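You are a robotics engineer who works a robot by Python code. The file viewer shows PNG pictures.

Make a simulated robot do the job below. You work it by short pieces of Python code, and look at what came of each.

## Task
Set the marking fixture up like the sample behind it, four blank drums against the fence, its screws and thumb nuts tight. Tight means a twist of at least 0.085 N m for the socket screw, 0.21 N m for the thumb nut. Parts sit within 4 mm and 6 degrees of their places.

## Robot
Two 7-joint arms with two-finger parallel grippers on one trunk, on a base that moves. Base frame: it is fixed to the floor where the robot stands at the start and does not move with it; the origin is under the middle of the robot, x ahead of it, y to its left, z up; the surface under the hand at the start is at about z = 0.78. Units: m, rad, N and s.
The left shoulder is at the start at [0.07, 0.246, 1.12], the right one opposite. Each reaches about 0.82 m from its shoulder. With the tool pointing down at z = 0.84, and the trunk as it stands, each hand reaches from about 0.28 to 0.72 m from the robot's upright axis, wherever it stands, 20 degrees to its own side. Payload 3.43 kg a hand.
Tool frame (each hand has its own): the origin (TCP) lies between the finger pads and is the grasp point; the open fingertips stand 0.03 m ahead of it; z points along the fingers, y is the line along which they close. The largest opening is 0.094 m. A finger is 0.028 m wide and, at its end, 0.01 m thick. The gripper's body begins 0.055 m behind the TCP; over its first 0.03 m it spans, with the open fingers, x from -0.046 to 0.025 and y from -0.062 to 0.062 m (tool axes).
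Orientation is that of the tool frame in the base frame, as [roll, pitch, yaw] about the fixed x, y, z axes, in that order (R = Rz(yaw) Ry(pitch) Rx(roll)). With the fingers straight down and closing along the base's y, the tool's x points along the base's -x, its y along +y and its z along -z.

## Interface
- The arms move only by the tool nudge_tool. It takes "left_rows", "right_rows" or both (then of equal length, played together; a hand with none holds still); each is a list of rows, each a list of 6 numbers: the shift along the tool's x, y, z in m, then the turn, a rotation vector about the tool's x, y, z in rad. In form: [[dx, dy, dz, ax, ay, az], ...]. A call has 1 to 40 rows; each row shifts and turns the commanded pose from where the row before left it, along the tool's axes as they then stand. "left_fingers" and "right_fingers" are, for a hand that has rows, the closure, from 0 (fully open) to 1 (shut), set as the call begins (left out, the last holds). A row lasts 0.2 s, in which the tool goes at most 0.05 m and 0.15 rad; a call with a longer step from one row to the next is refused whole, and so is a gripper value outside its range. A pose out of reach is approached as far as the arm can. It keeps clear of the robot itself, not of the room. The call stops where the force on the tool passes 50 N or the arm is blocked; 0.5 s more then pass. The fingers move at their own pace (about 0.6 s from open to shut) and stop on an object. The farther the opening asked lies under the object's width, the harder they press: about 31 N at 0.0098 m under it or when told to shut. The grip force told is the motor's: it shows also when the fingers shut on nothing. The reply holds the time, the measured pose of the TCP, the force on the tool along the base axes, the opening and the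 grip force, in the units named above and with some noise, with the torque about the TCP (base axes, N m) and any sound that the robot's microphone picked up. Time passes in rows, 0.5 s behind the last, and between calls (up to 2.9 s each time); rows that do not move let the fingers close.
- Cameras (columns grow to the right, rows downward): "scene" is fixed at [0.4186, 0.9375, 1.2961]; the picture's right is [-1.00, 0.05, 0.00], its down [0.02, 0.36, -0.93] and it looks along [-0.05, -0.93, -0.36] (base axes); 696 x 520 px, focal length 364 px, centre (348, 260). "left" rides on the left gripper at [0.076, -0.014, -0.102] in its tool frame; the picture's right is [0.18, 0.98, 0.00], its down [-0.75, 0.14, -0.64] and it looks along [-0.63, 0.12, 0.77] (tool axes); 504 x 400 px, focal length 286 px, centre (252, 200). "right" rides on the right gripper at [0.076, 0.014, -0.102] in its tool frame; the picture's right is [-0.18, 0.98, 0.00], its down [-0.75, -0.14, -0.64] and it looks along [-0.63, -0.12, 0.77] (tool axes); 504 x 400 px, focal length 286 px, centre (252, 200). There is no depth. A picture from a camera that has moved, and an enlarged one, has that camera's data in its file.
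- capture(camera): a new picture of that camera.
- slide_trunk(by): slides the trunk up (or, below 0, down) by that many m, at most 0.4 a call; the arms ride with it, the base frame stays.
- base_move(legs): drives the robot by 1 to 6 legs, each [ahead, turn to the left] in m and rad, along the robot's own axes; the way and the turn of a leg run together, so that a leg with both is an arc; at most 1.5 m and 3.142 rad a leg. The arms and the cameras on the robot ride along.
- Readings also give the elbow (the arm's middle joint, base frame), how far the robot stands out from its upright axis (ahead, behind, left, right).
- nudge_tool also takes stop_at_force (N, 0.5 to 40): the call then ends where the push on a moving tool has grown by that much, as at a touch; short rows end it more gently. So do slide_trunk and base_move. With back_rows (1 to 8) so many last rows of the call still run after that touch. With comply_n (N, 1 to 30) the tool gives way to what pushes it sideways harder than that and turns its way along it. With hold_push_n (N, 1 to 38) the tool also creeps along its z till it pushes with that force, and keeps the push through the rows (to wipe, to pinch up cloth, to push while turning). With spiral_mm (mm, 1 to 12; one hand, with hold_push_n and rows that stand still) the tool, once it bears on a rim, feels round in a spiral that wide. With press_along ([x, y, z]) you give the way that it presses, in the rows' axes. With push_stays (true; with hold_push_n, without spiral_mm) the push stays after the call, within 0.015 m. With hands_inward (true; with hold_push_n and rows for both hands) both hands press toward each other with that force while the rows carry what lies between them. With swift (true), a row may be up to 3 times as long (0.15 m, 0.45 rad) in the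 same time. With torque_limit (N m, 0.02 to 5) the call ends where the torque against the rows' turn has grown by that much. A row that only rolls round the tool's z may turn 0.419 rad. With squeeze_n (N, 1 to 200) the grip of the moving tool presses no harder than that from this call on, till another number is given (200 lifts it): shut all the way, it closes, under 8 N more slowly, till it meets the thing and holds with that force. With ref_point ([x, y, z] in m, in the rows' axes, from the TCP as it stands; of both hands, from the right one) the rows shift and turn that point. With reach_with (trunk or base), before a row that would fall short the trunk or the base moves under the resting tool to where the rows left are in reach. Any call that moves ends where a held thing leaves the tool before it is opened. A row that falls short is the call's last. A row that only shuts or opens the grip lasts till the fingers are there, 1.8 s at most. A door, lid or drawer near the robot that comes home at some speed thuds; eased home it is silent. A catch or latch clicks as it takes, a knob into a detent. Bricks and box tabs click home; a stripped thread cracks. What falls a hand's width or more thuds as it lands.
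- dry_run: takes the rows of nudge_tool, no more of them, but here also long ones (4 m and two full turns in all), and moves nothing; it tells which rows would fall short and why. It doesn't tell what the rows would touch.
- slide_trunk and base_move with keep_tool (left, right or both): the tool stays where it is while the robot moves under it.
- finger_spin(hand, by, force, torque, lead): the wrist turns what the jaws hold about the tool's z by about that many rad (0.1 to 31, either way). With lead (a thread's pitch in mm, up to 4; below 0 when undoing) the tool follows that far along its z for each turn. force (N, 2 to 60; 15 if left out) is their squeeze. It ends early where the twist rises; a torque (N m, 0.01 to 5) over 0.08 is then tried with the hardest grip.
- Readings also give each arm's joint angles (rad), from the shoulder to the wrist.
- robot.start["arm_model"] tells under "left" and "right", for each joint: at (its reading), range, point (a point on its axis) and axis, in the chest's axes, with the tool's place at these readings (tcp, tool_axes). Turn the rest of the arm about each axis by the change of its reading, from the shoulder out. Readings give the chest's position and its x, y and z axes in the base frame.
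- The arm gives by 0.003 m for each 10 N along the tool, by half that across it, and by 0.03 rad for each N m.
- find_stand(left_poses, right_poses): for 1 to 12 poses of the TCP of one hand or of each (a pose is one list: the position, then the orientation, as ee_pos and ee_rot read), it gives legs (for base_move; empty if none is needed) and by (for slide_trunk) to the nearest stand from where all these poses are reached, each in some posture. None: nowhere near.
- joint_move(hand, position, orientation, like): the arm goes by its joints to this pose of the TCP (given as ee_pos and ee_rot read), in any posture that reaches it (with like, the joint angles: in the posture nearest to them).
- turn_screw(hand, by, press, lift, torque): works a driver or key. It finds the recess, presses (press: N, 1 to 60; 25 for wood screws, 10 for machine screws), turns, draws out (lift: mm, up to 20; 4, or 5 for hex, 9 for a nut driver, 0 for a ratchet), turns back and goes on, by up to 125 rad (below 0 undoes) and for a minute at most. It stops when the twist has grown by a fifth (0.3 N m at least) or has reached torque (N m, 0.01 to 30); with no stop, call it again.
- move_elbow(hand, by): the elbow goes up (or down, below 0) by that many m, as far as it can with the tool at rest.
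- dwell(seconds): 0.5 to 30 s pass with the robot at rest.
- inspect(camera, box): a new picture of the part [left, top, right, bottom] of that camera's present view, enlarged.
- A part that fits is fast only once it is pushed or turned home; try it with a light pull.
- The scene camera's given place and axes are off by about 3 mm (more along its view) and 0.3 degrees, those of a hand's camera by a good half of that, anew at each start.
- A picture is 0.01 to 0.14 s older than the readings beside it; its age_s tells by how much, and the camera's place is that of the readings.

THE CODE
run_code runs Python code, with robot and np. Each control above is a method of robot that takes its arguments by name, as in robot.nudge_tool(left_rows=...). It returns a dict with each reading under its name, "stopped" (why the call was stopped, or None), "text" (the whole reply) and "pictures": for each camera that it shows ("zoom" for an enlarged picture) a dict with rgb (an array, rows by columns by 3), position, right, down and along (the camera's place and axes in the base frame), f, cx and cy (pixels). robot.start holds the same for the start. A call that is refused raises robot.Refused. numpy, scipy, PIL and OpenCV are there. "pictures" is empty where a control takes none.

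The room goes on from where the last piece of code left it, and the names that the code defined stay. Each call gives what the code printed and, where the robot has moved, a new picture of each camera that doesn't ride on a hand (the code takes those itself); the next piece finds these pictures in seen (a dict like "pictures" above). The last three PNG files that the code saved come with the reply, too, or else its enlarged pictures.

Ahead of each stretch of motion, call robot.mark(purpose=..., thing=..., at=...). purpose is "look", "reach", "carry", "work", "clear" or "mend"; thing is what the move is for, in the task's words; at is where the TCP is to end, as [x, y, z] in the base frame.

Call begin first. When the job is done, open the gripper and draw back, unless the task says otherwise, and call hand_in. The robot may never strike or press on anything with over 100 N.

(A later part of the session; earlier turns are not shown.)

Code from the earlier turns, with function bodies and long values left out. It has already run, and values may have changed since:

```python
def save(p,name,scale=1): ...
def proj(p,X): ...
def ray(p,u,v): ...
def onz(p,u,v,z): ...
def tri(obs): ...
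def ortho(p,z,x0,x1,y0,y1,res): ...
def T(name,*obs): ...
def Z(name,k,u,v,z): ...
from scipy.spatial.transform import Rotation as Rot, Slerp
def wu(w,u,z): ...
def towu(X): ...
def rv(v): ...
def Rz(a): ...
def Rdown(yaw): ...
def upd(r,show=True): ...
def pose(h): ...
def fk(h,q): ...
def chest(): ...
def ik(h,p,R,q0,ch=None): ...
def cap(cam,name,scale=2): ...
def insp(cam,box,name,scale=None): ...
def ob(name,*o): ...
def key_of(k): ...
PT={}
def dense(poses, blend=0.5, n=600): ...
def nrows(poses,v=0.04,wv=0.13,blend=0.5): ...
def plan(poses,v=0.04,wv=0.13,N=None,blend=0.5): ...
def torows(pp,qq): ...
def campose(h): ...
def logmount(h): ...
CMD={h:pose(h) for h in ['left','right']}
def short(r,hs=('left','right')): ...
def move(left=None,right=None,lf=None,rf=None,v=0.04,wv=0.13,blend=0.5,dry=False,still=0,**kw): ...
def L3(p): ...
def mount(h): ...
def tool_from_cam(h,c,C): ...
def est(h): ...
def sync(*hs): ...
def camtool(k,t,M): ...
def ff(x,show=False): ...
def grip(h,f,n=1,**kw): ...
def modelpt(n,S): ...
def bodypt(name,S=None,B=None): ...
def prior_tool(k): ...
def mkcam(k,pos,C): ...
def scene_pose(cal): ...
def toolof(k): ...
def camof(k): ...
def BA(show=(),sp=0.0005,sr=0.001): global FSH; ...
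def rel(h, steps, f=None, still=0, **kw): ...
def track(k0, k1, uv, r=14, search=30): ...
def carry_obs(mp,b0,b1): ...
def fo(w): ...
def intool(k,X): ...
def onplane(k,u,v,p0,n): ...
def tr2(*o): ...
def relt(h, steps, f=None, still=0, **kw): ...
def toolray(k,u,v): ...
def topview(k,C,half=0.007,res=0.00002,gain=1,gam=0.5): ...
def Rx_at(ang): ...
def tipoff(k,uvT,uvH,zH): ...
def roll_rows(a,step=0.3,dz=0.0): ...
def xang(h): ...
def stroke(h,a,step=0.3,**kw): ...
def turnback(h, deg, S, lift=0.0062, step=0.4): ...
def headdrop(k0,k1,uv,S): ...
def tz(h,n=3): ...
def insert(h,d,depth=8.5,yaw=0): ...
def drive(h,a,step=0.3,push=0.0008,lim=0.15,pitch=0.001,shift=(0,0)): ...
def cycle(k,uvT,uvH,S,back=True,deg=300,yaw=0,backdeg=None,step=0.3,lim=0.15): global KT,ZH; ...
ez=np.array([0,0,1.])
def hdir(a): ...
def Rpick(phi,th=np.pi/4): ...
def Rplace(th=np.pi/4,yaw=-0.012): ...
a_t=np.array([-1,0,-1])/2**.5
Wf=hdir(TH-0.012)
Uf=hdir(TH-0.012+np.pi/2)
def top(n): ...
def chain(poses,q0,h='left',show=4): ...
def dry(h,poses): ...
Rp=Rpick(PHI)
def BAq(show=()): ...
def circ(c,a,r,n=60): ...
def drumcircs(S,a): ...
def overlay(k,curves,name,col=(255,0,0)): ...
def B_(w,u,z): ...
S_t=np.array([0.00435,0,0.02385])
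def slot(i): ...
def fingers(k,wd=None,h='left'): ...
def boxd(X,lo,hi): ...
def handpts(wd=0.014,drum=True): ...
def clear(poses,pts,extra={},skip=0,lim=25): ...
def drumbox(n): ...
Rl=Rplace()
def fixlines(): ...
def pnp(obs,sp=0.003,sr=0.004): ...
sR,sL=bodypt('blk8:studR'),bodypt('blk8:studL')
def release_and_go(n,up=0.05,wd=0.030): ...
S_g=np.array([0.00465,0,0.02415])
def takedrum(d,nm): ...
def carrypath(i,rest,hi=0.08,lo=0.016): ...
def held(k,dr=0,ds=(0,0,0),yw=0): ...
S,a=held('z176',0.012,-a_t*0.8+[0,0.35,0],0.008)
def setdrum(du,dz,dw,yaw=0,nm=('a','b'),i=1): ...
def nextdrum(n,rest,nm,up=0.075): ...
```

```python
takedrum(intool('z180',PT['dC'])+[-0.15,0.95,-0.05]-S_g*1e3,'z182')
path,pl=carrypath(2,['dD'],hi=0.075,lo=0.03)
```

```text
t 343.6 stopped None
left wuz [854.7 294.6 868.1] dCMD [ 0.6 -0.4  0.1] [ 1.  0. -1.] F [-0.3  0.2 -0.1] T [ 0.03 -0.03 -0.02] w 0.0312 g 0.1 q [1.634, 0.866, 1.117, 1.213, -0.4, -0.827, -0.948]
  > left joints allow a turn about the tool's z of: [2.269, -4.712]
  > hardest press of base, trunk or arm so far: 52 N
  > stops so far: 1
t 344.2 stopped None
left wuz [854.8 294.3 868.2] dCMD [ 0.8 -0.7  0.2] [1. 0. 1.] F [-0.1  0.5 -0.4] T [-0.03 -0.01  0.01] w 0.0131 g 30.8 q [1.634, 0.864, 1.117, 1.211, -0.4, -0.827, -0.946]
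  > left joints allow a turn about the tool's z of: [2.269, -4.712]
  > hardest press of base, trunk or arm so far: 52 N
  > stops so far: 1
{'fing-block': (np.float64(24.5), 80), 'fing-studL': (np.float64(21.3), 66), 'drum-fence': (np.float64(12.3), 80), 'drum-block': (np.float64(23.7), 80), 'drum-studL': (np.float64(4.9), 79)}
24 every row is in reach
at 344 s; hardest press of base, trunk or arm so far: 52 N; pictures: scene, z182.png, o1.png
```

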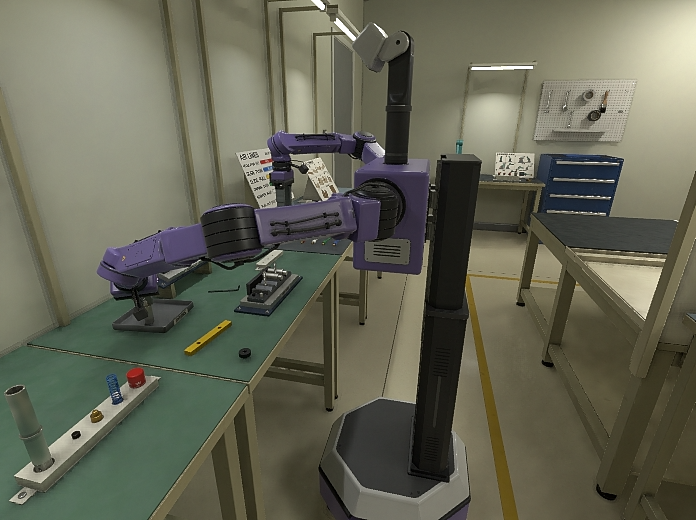

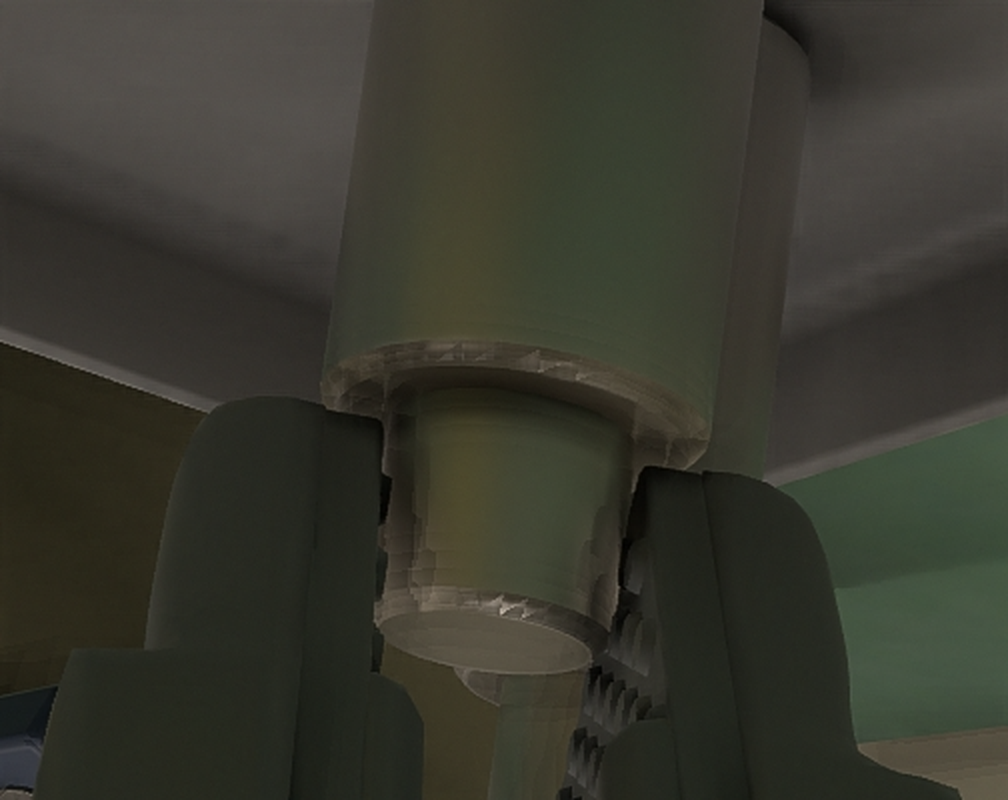

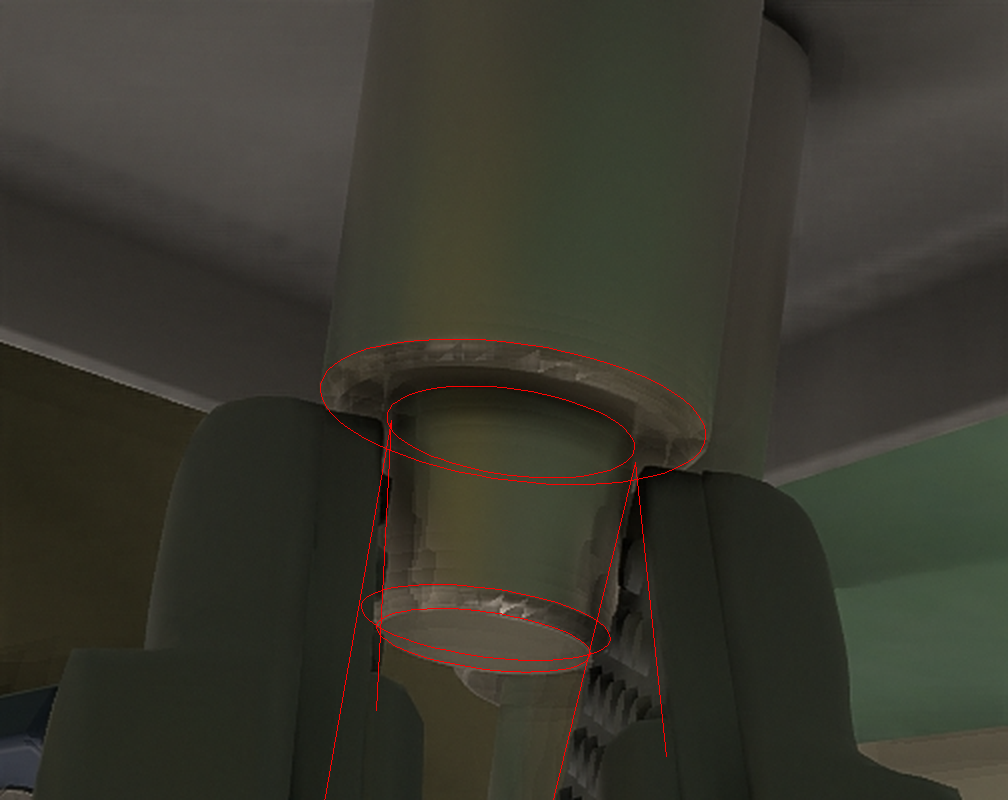

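```python
path[-1]=(pl+0.048*ez-0.006*Wf,Rl)
robot.mark(purpose='carry',thing='blank drum',at=L3(pl))
r=move(left=path,wv=0.125)
cap('left','l9');insp('left',[170,0,340,135],'z183');insp('scene',[235,245,295,290],'z184')
S,a=held('z183',0.03,-a_t*0.4+[0,0.3,0],0.004);print(towu(S)*1e3,towu(a),towu(slot(2))*1e3)
for k,n in(('z184','o1'),('z183','o2'),('l9','o3')): overlay(k,drumcircs(S,a)+fixlines(),n)
```

```text
t 349.5 stopped None
left wuz [558.3  57.2 894.1] dCMD [-0.7 -0.6  0.7] [-0.  0.  3.] F [ 0.3 -1.  -1.4] T [-0.02  0.09  0.  ] w 0.013 g 31.6 q [2.274, 0.028, 0.895, 2.414, -1.759, -1.426, -0.209]
  > left joints allow a turn about the tool's z of: [2.793, -3.316]
  > hardest press of base, trunk or arm so far: 52 N
  > stops so far: 1
[578.6626  57.4943 880.49  ] [-0.9994  0.0141  0.0311] [585.4454  57.4787 831.6   ]
at 350 s; hardest press of base, trunk or arm so far: 52 N; pictures: scene, o1.png, o2.png, o3.png
```

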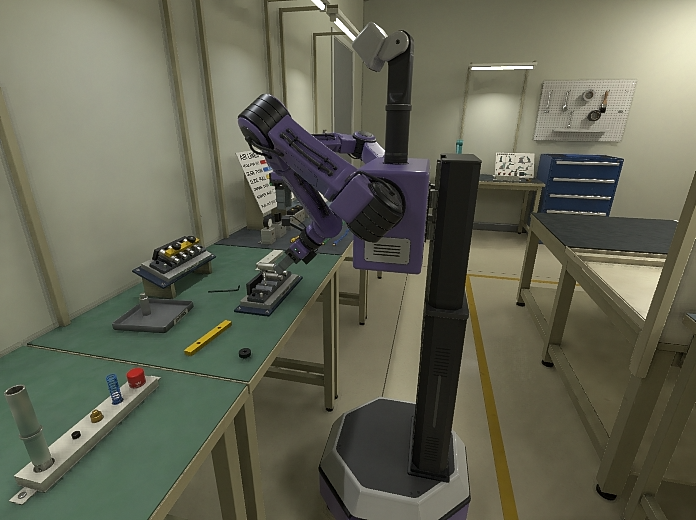

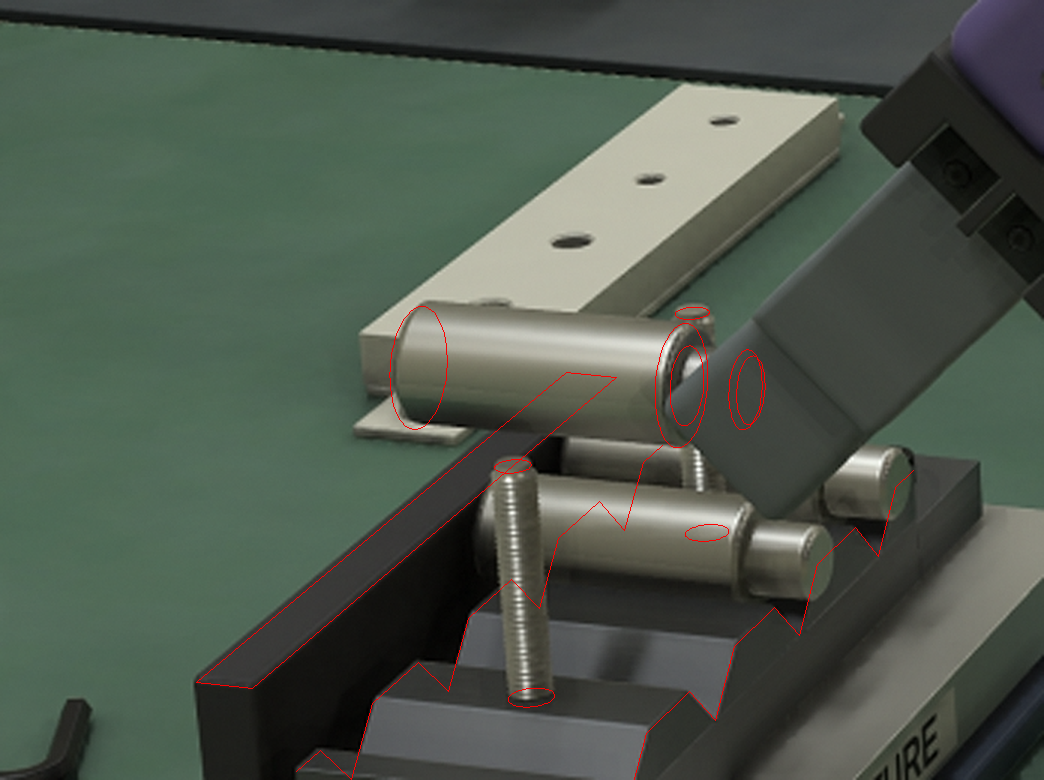

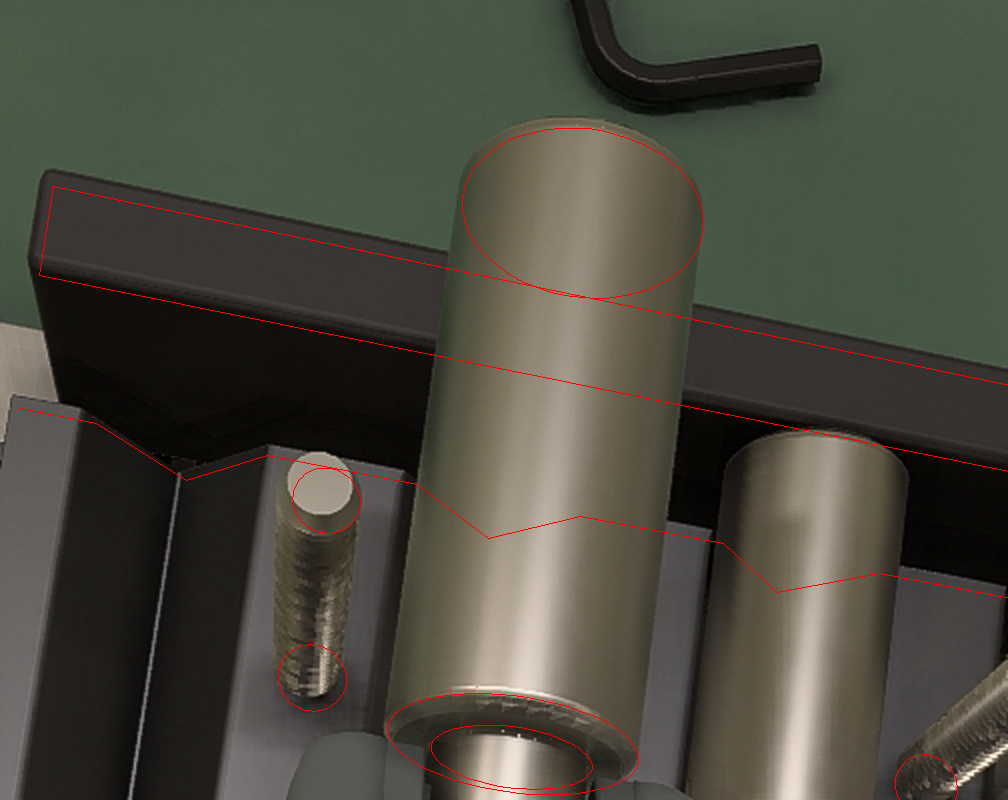

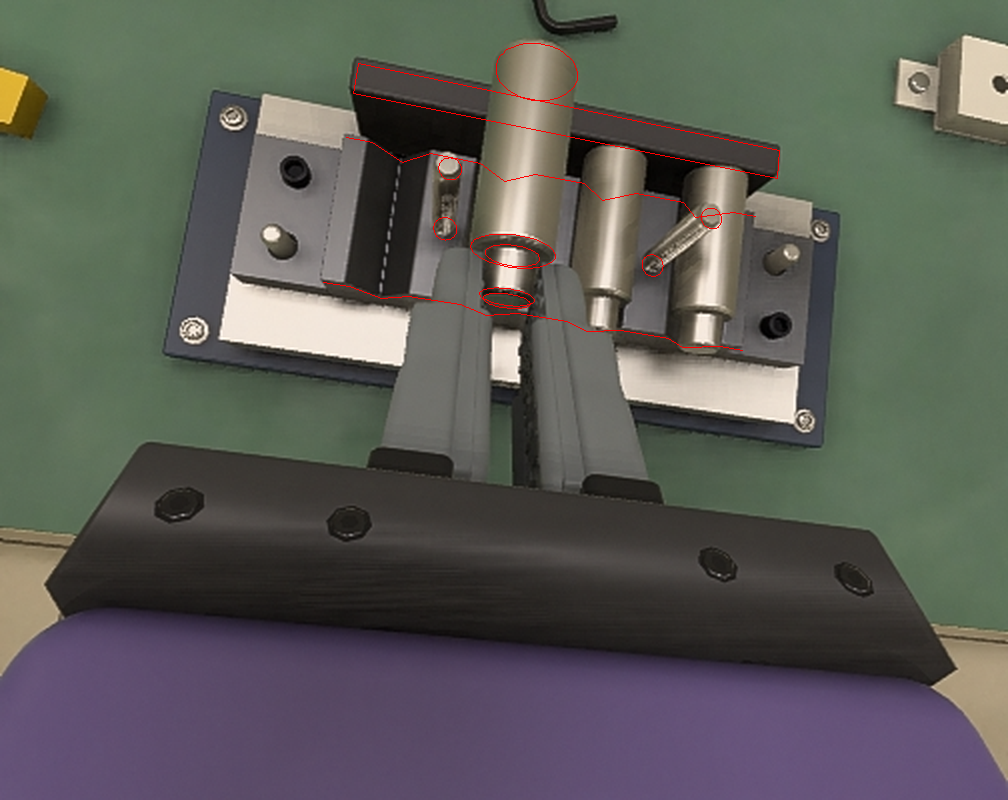

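```python
setdrum(0.5,-48.2,6.6,2,('z185','z186'),2)
```

```text
t 351.8 stopped None
left wuz [565.   57.9 846. ] dCMD [-1.3 -0.6  0. ] [-1. -1. -4.] F [-2.3 -1.6  0.1] T [-0.02  0.06 -0.01] w 0.013 g 30.6 q [2.138, -0.065, 0.785, 2.332, -1.895, -1.44, -0.108]
  > left joints allow a turn about the tool's z of: [1.745, -4.538]
  > hardest press of base, trunk or arm so far: 52 N
  > stops so far: 1
mean F [-2.3026 -1.2888 -0.53  ]
at 352 s; hardest press of base, trunk or arm so far: 52 N; pictures: scene, z185.png, z186.png, o1.png
```

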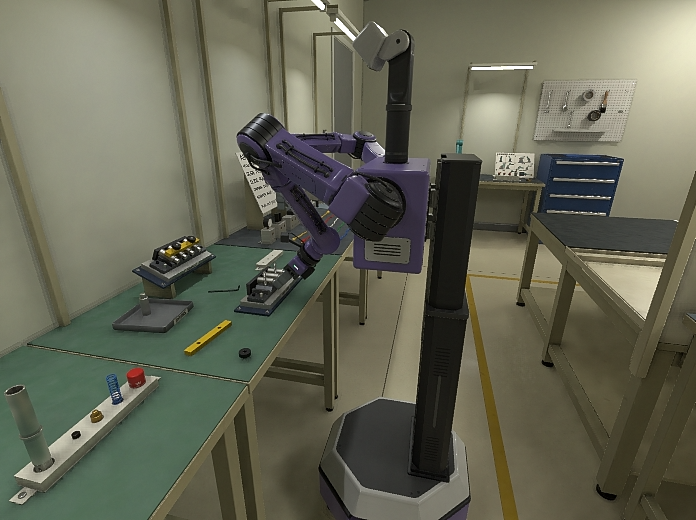

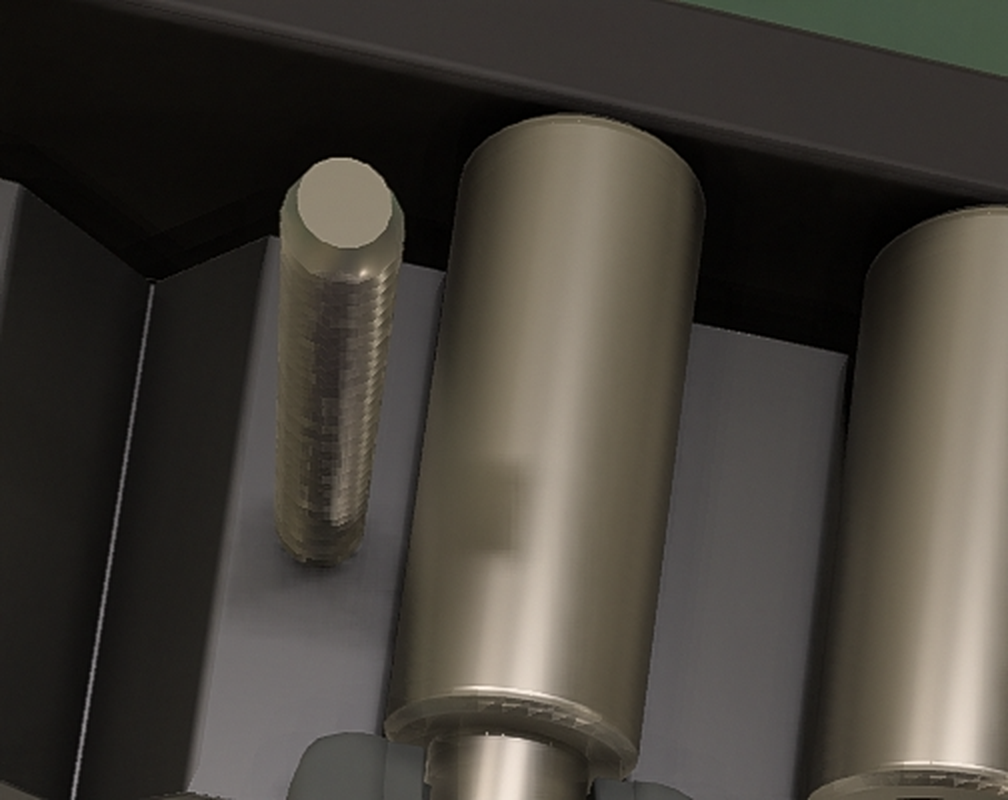

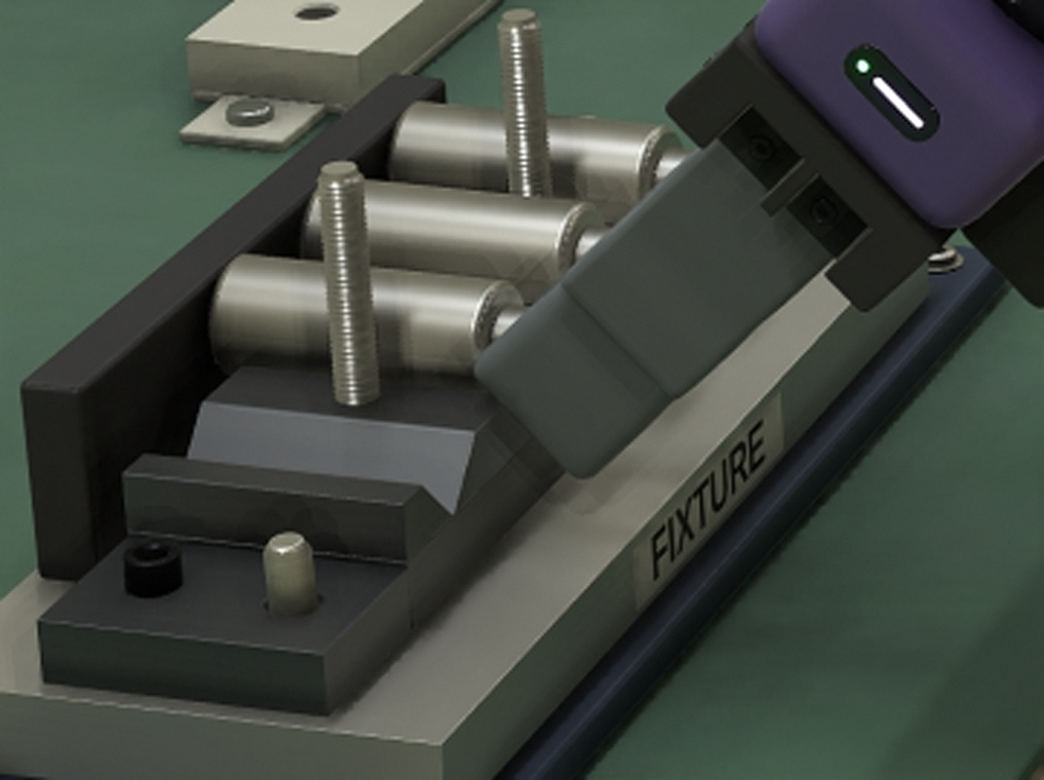

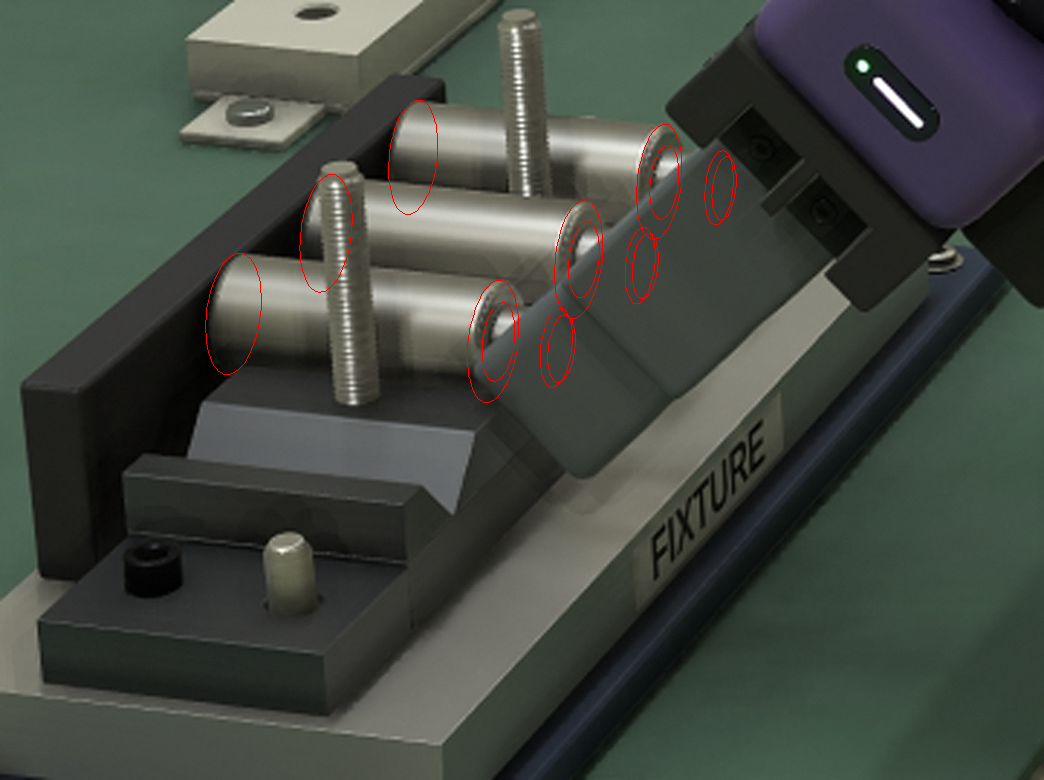

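```python
r=rel('left',[(1.0,-0.2,0)],still=2);print('mean F',towu(np.array(r.get('left_mean force'))))
insp('left',[170,0,340,135],'z187');insp('scene',[245,262,305,307],'z188')
for uv in[(152,282),(847,354),(20,184)]: print(uv,np.round(track('z185','z187',uv),2))
print(np.round(track('z186','z188',(490,300)),2))
overlay('z188',sum([drumcircs(slot(j)-0.0006*Wf,-Wf) for j in range(3)],[]),'o1')
```

```text
t 352.5 stopped None
left wuz [565.1  57.9 846.1] dCMD [-1.4 -0.4  0.2] [-1.  0. -2.] F [-3.7 -1.3  0.3] T [-0.06  0.02 -0.05] w 0.013 g 31.1 q [2.138, -0.065, 0.785, 2.332, -1.895, -1.436, -0.112]
  > left joints allow a turn about the tool's z of: [1.745, -4.538]
  > hardest press of base, trunk or arm so far: 52 N
  > stops so far: 1
mean F [-4.3175 -1.5772 -0.25  ]
(152, 282) [151.98 282.48   0.97]
(847, 354) [846.87 355.44   0.99]
(20, 184) [ 19.88 185.07   0.99]
[489.01 299.81   0.99]
at 353 s; hardest press of base, trunk or arm so far: 52 N; pictures: scene, z187.png, z188.png, o1.png
```

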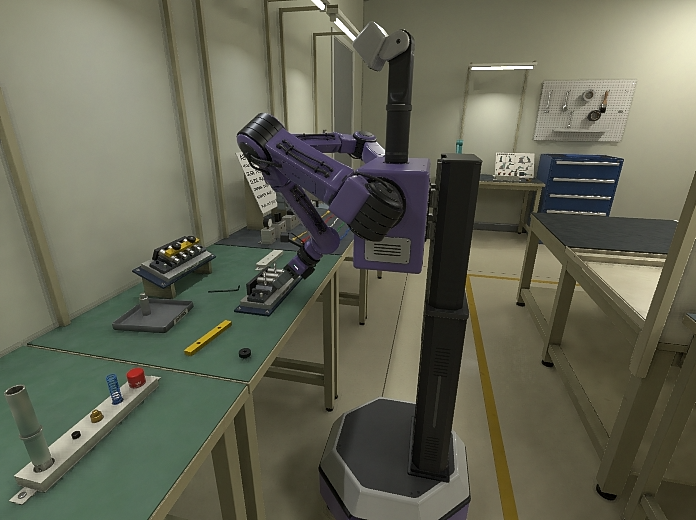

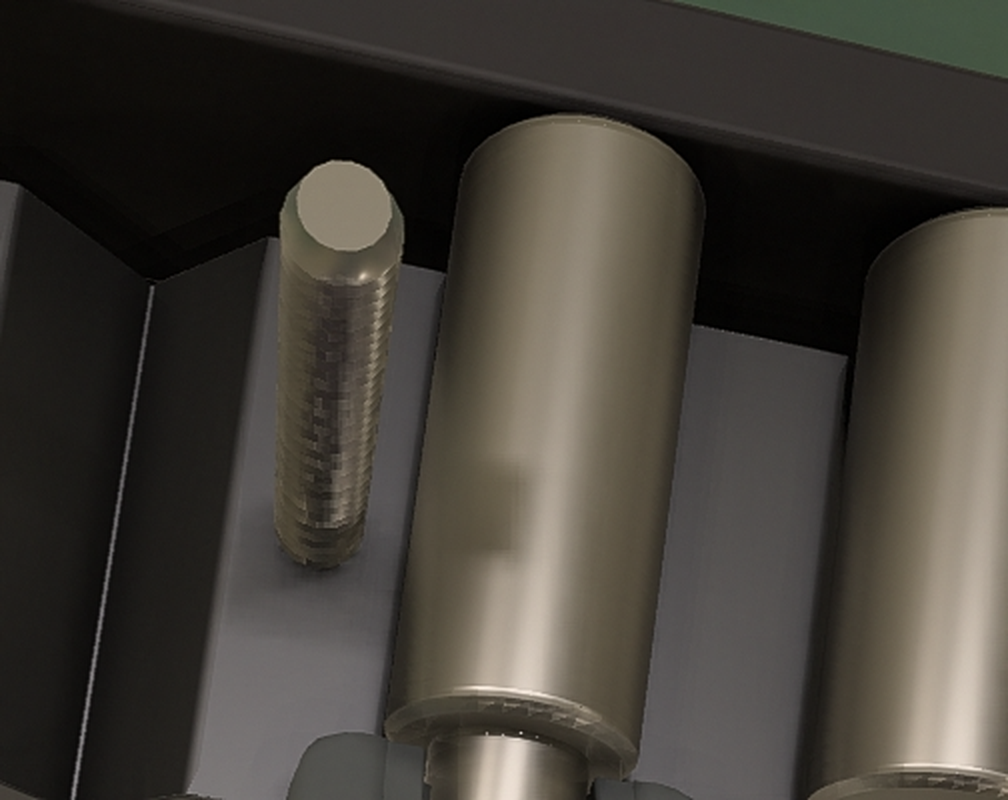

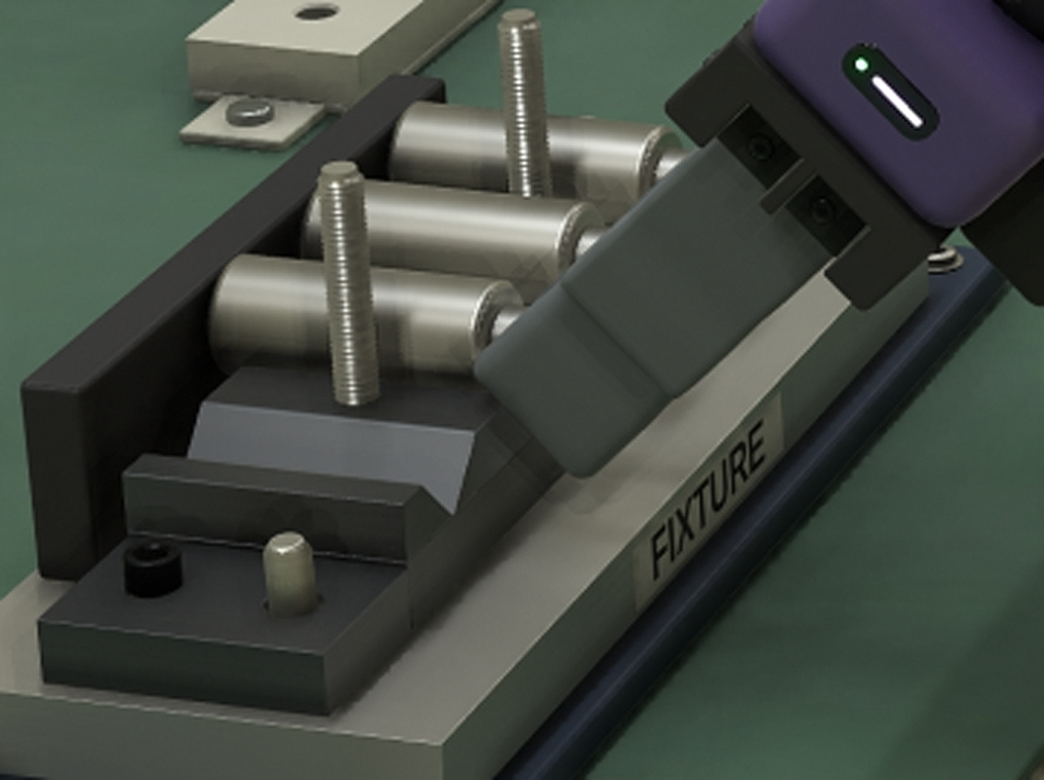

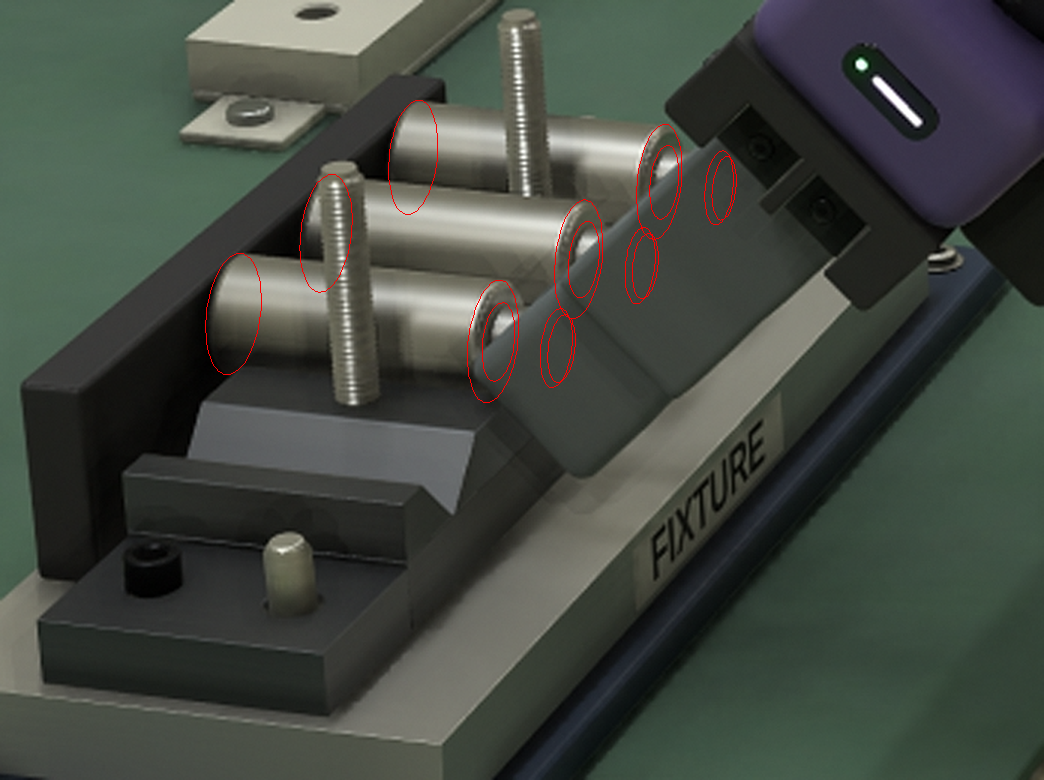

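```python
r=rel('left',[(0.2,-0.2,0.9)],still=2);print('mean F',towu(np.array(r.get('left_mean force'))))
insp('left',[170,0,340,135],'z189');insp('scene',[245,262,305,307],'z190')
for uv in[(152,282),(847,354),(20,184)]: print(uv,np.round(track('z187','z189',uv),2))
print(np.round(track('z188','z190',(490,300)),2),np.round(track('z188','z190',(225,275)),2))
overlay('z190',sum([drumcircs(slot(j)-0.0006*Wf,-Wf) for j in range(3)],[]),'o1')
```

```text
t 353.2 stopped None
left wuz [565.4  56.9 845.9] dCMD [-0.5 -1.4 -1.1] [1. 6. 2.] F [-5.4 -0.1 -2.2] T [0.01 0.21 0.01] w 0.013 g 31.1 q [2.14, -0.059, 0.787, 2.328, -1.892, -1.428, -0.122]
  > left joints allow a turn about the tool's z of: [1.745, -4.538]
  > hardest press of base, trunk or arm so far: 52 N
  > stops so far: 1
mean F [-4.4805 -0.4816 -1.19  ]
(152, 282) [153.7  286.43   0.94]
(847, 354) [847.29 360.38   0.98]
(20, 184) [ 20.93 190.27   0.99]
[486.85 297.81   0.99] [222.1  274.15   1.  ]
at 353 s; hardest press of base, trunk or arm so far: 52 N; pictures: scene, z189.png, z190.png, o1.png
```

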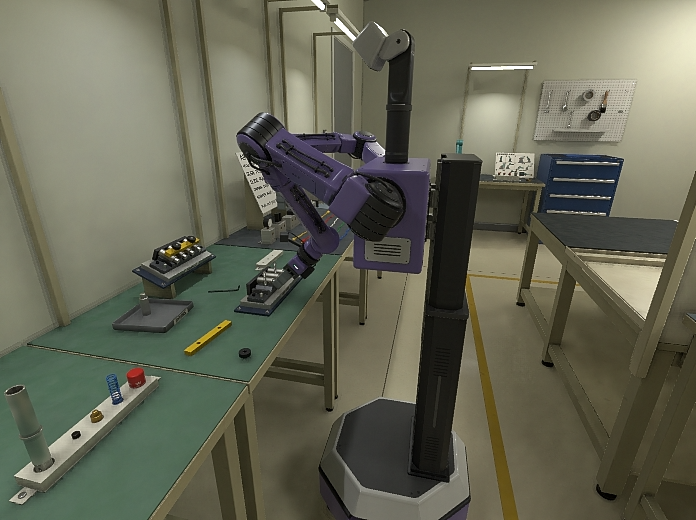

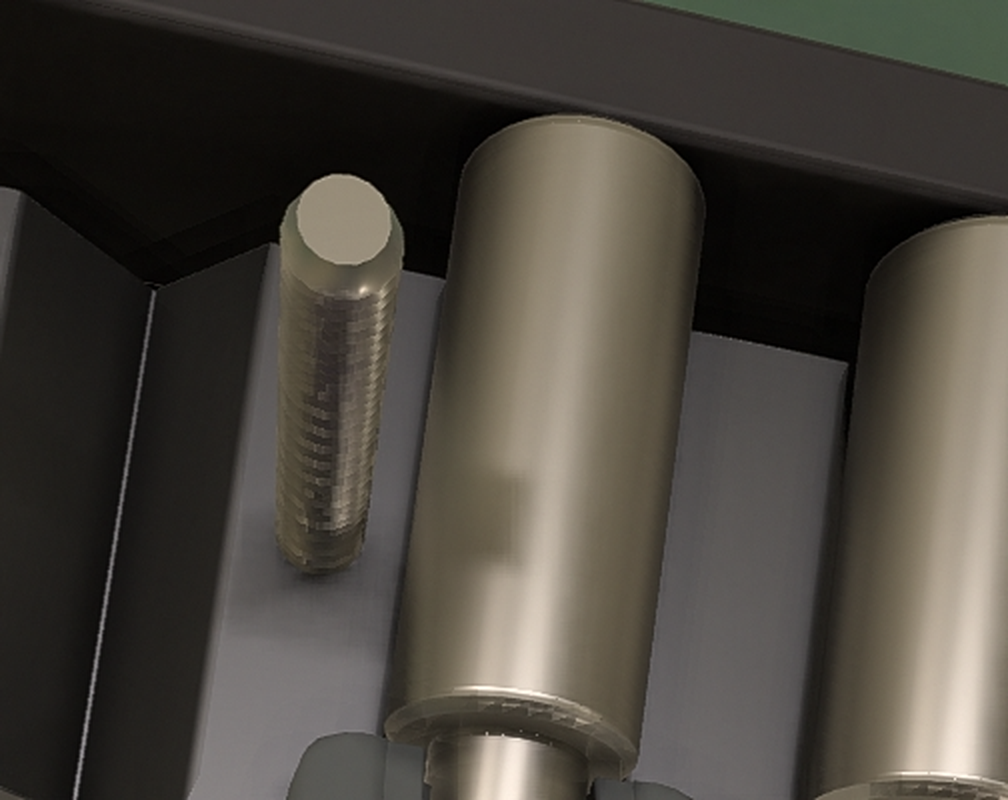

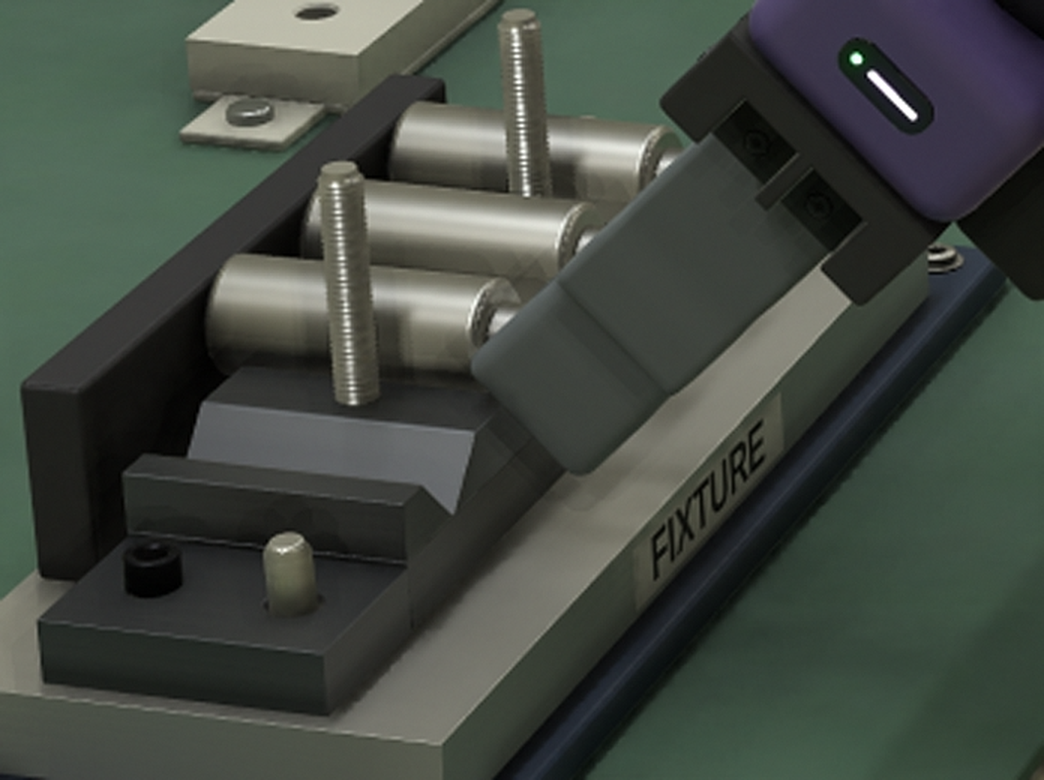

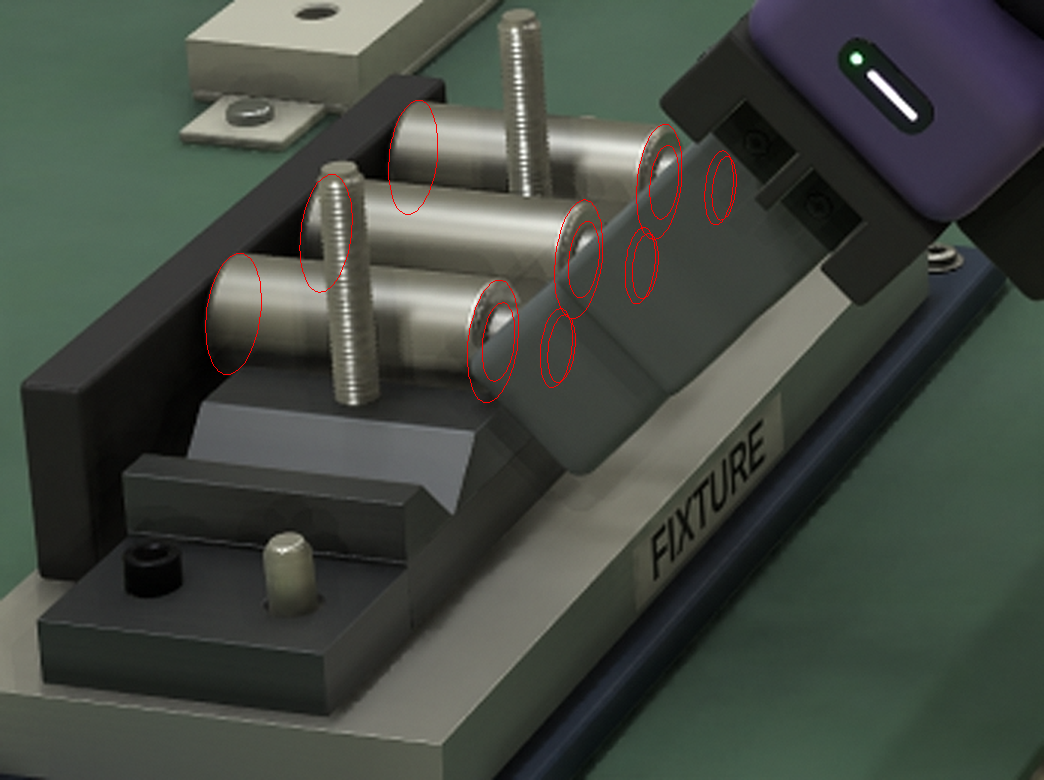

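```python
nextdrum('dD',['dD'],('z191','z192'),up=0.062)
```

```text
{'fing-block': (np.float64(9.6), 2), 'fing-plate': (np.float64(21.7), 2), 'fing-studL': (np.float64(20.0), 4), 'fing-dD': (np.float64(9.9), 80)}
every row is in reach
t 355.6 stopped None
left wuz [560.4  57.9 859.2] dCMD [ 1.4 -0.7  0.3] [  0. -10.  -0.] F [-0.8  0.1 -0.1] T [ 0.03  0.02 -0.02] w 0.0262 g 0.1 q [2.18, -0.052, 0.815, 2.358, -1.855, -1.438, -0.124]
  > left joints allow a turn about the tool's z of: [1.92, -3.316]
  > hardest press of base, trunk or arm so far: 52 N
  > stops so far: 1
t 360.6 stopped None
left wuz [885.8 268.5 879.2] dCMD [ 0.4 -0.7 -0.1] [3. 5. 3.] F [-0.4  0.6 -0.3] T [-0.01 -0.01 -0.01] w 0.0313 g 0.1 q [1.625, 0.719, 1.117, 1.052, -0.337, -0.866, -0.929]
  > left joints allow a turn about the tool's z of: [2.269, -4.538]
  > hardest press of base, trunk or arm so far: 52 N
  > stops so far: 1
[ 4.22  0.4  41.45]
at 361 s; hardest press of base, trunk or arm so far: 52 N; pictures: scene, z192.png, z191.png, o1.png
```

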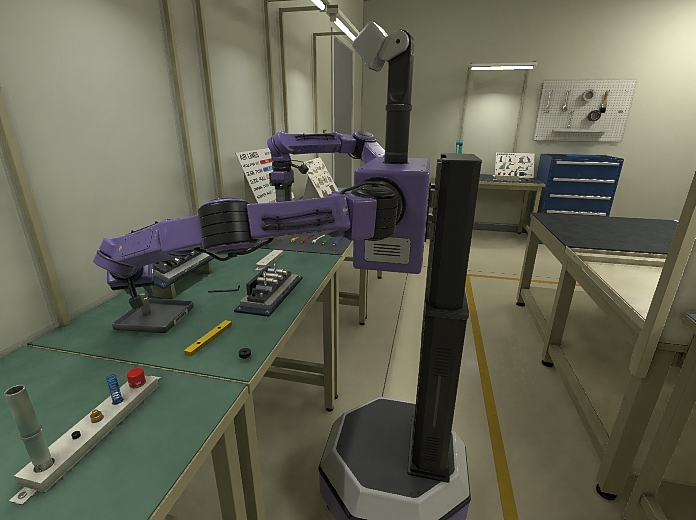

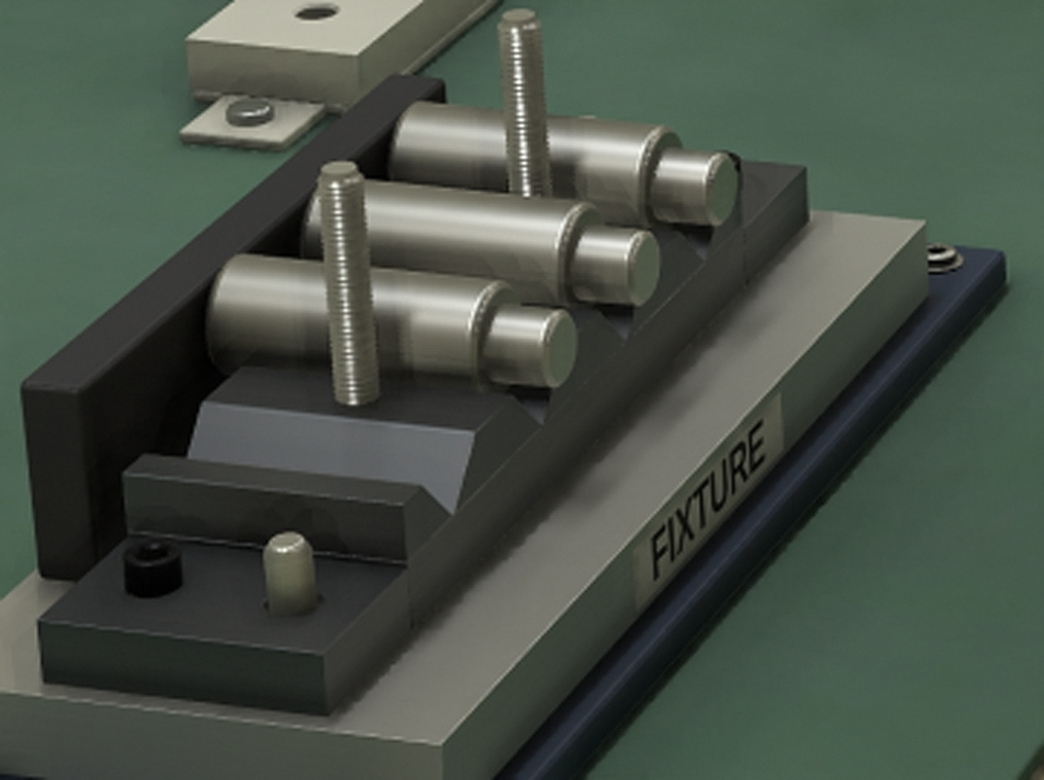

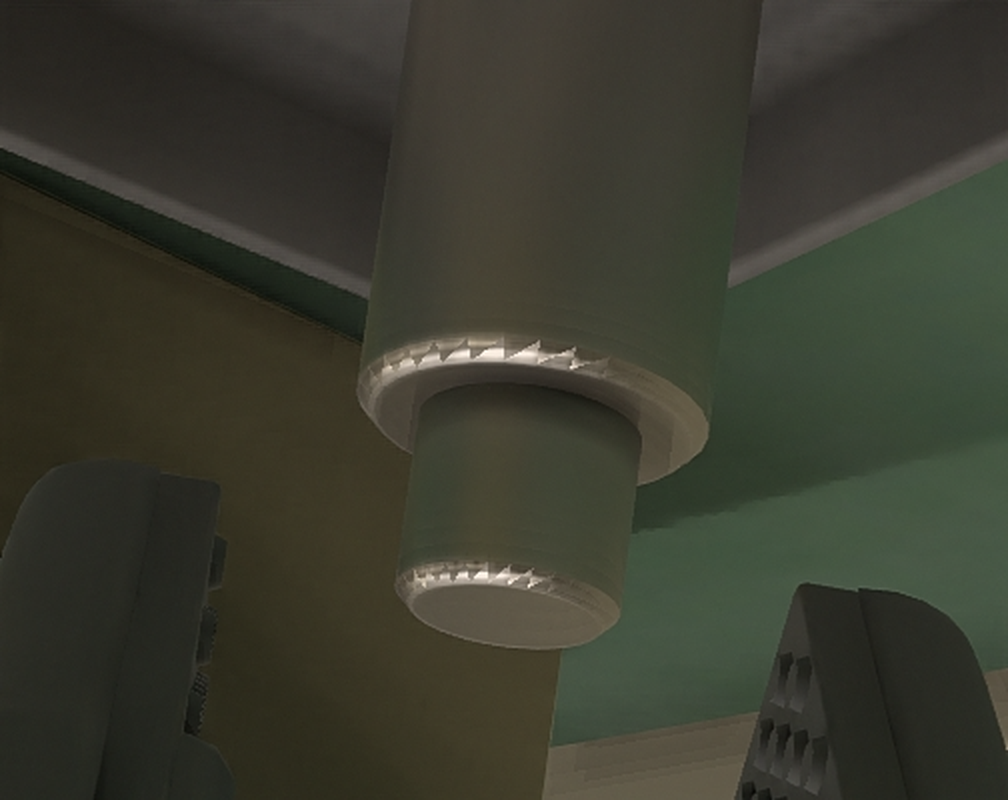

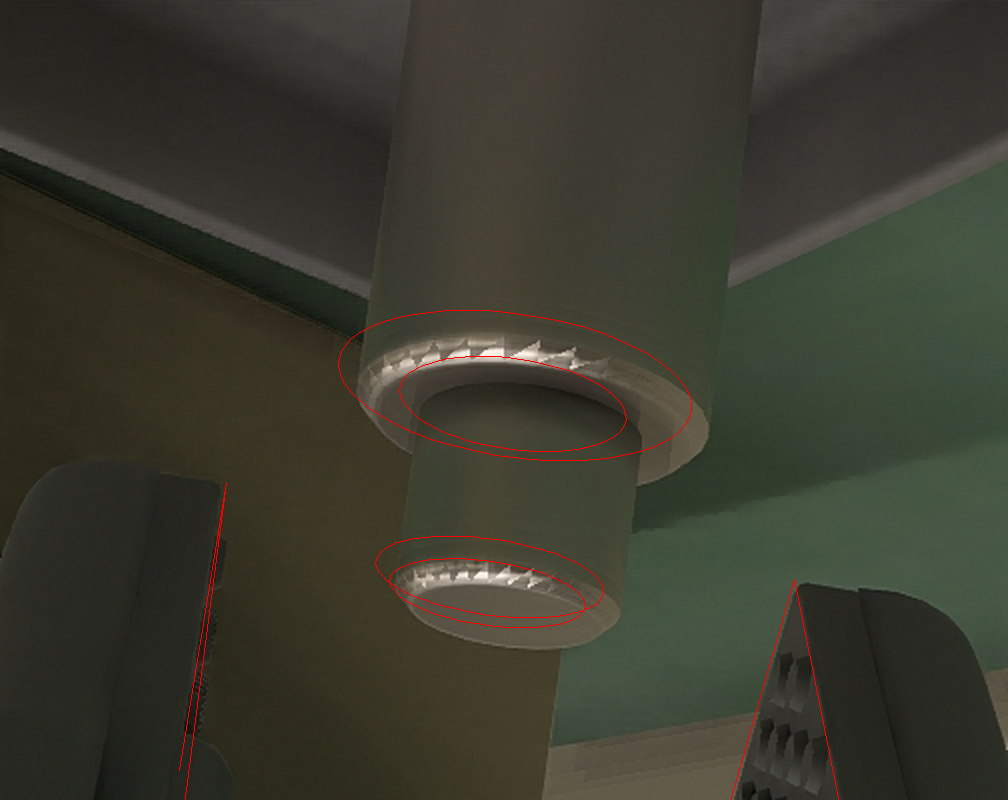

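```python
takedrum([-1.9,1.55,16.55],'z193')
sync('left');p0,R0=CMD['left'];pl=slot(3)-Rl@S_g
for hi,lo in((0.055,0.025),(0.045,0.025)):
    path=[(p0+0.06*ez,R0),(pl+hi*ez-0.006*Wf+0.006*Uf,Rl),(pl+lo*ez-0.006*Wf+0.001*Uf,Rl)]
    clear([CMD['left']]+path,handpts(),skip=6);move(left=path+[(pl,Rl)],dry=True,wv=0.125)
```

```text
t 361.6 stopped None
left wuz [893.3 257.6 869.1] dCMD [ 0.2 -1.   0.2] [-1. -0. -0.] F [-0.4  0.1 -0.5] T [-0.03 -0.04 -0.01] w 0.0313 g 0.0 q [1.59, 0.665, 1.129, 0.986, -0.321, -0.867, -0.944]
  > left joints allow a turn about the tool's z of: [2.269, -4.538]
  > hardest press of base, trunk or arm so far: 52 N
  > stops so far: 1
t 362.2 stopped None
left wuz [893.5 257.6 869. ] dCMD [ 0.4 -1.   0.1] [-0. -1.  1.] F [1.2 0.3 0.4] T [-0.02 -0.03 -0.05] w 0.0129 g 31.0 q [1.59, 0.665, 1.129, 0.984, -0.321, -0.866, -0.946]
  > left joints allow a turn about the tool's z of: [2.269, -4.538]
  > hardest press of base, trunk or arm so far: 52 N
  > stops so far: 1
{'fing-block': (np.float64(20.9), 80), 'fing-studL': (np.float64(18.6), 70), 'drum-fence': (np.float64(8.0), 80), 'drum-block': (np.float64(18.7), 80), 'drum-studL': (np.float64(6.0), 80)}
25 every row is in reach
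{'fing-block': (np.float64(20.9), 80), 'fing-studL': (np.float64(16.6), 72), 'drum-fence': (np.float64(8.0), 80), 'drum-block': (np.float64(18.7), 80), 'drum-studL': (np.float64(6.0), 80)}
24 every row is in reach
at 362 s; hardest press of base, trunk or arm so far: 52 N; pictures: scene, z193.png, o1.png
```

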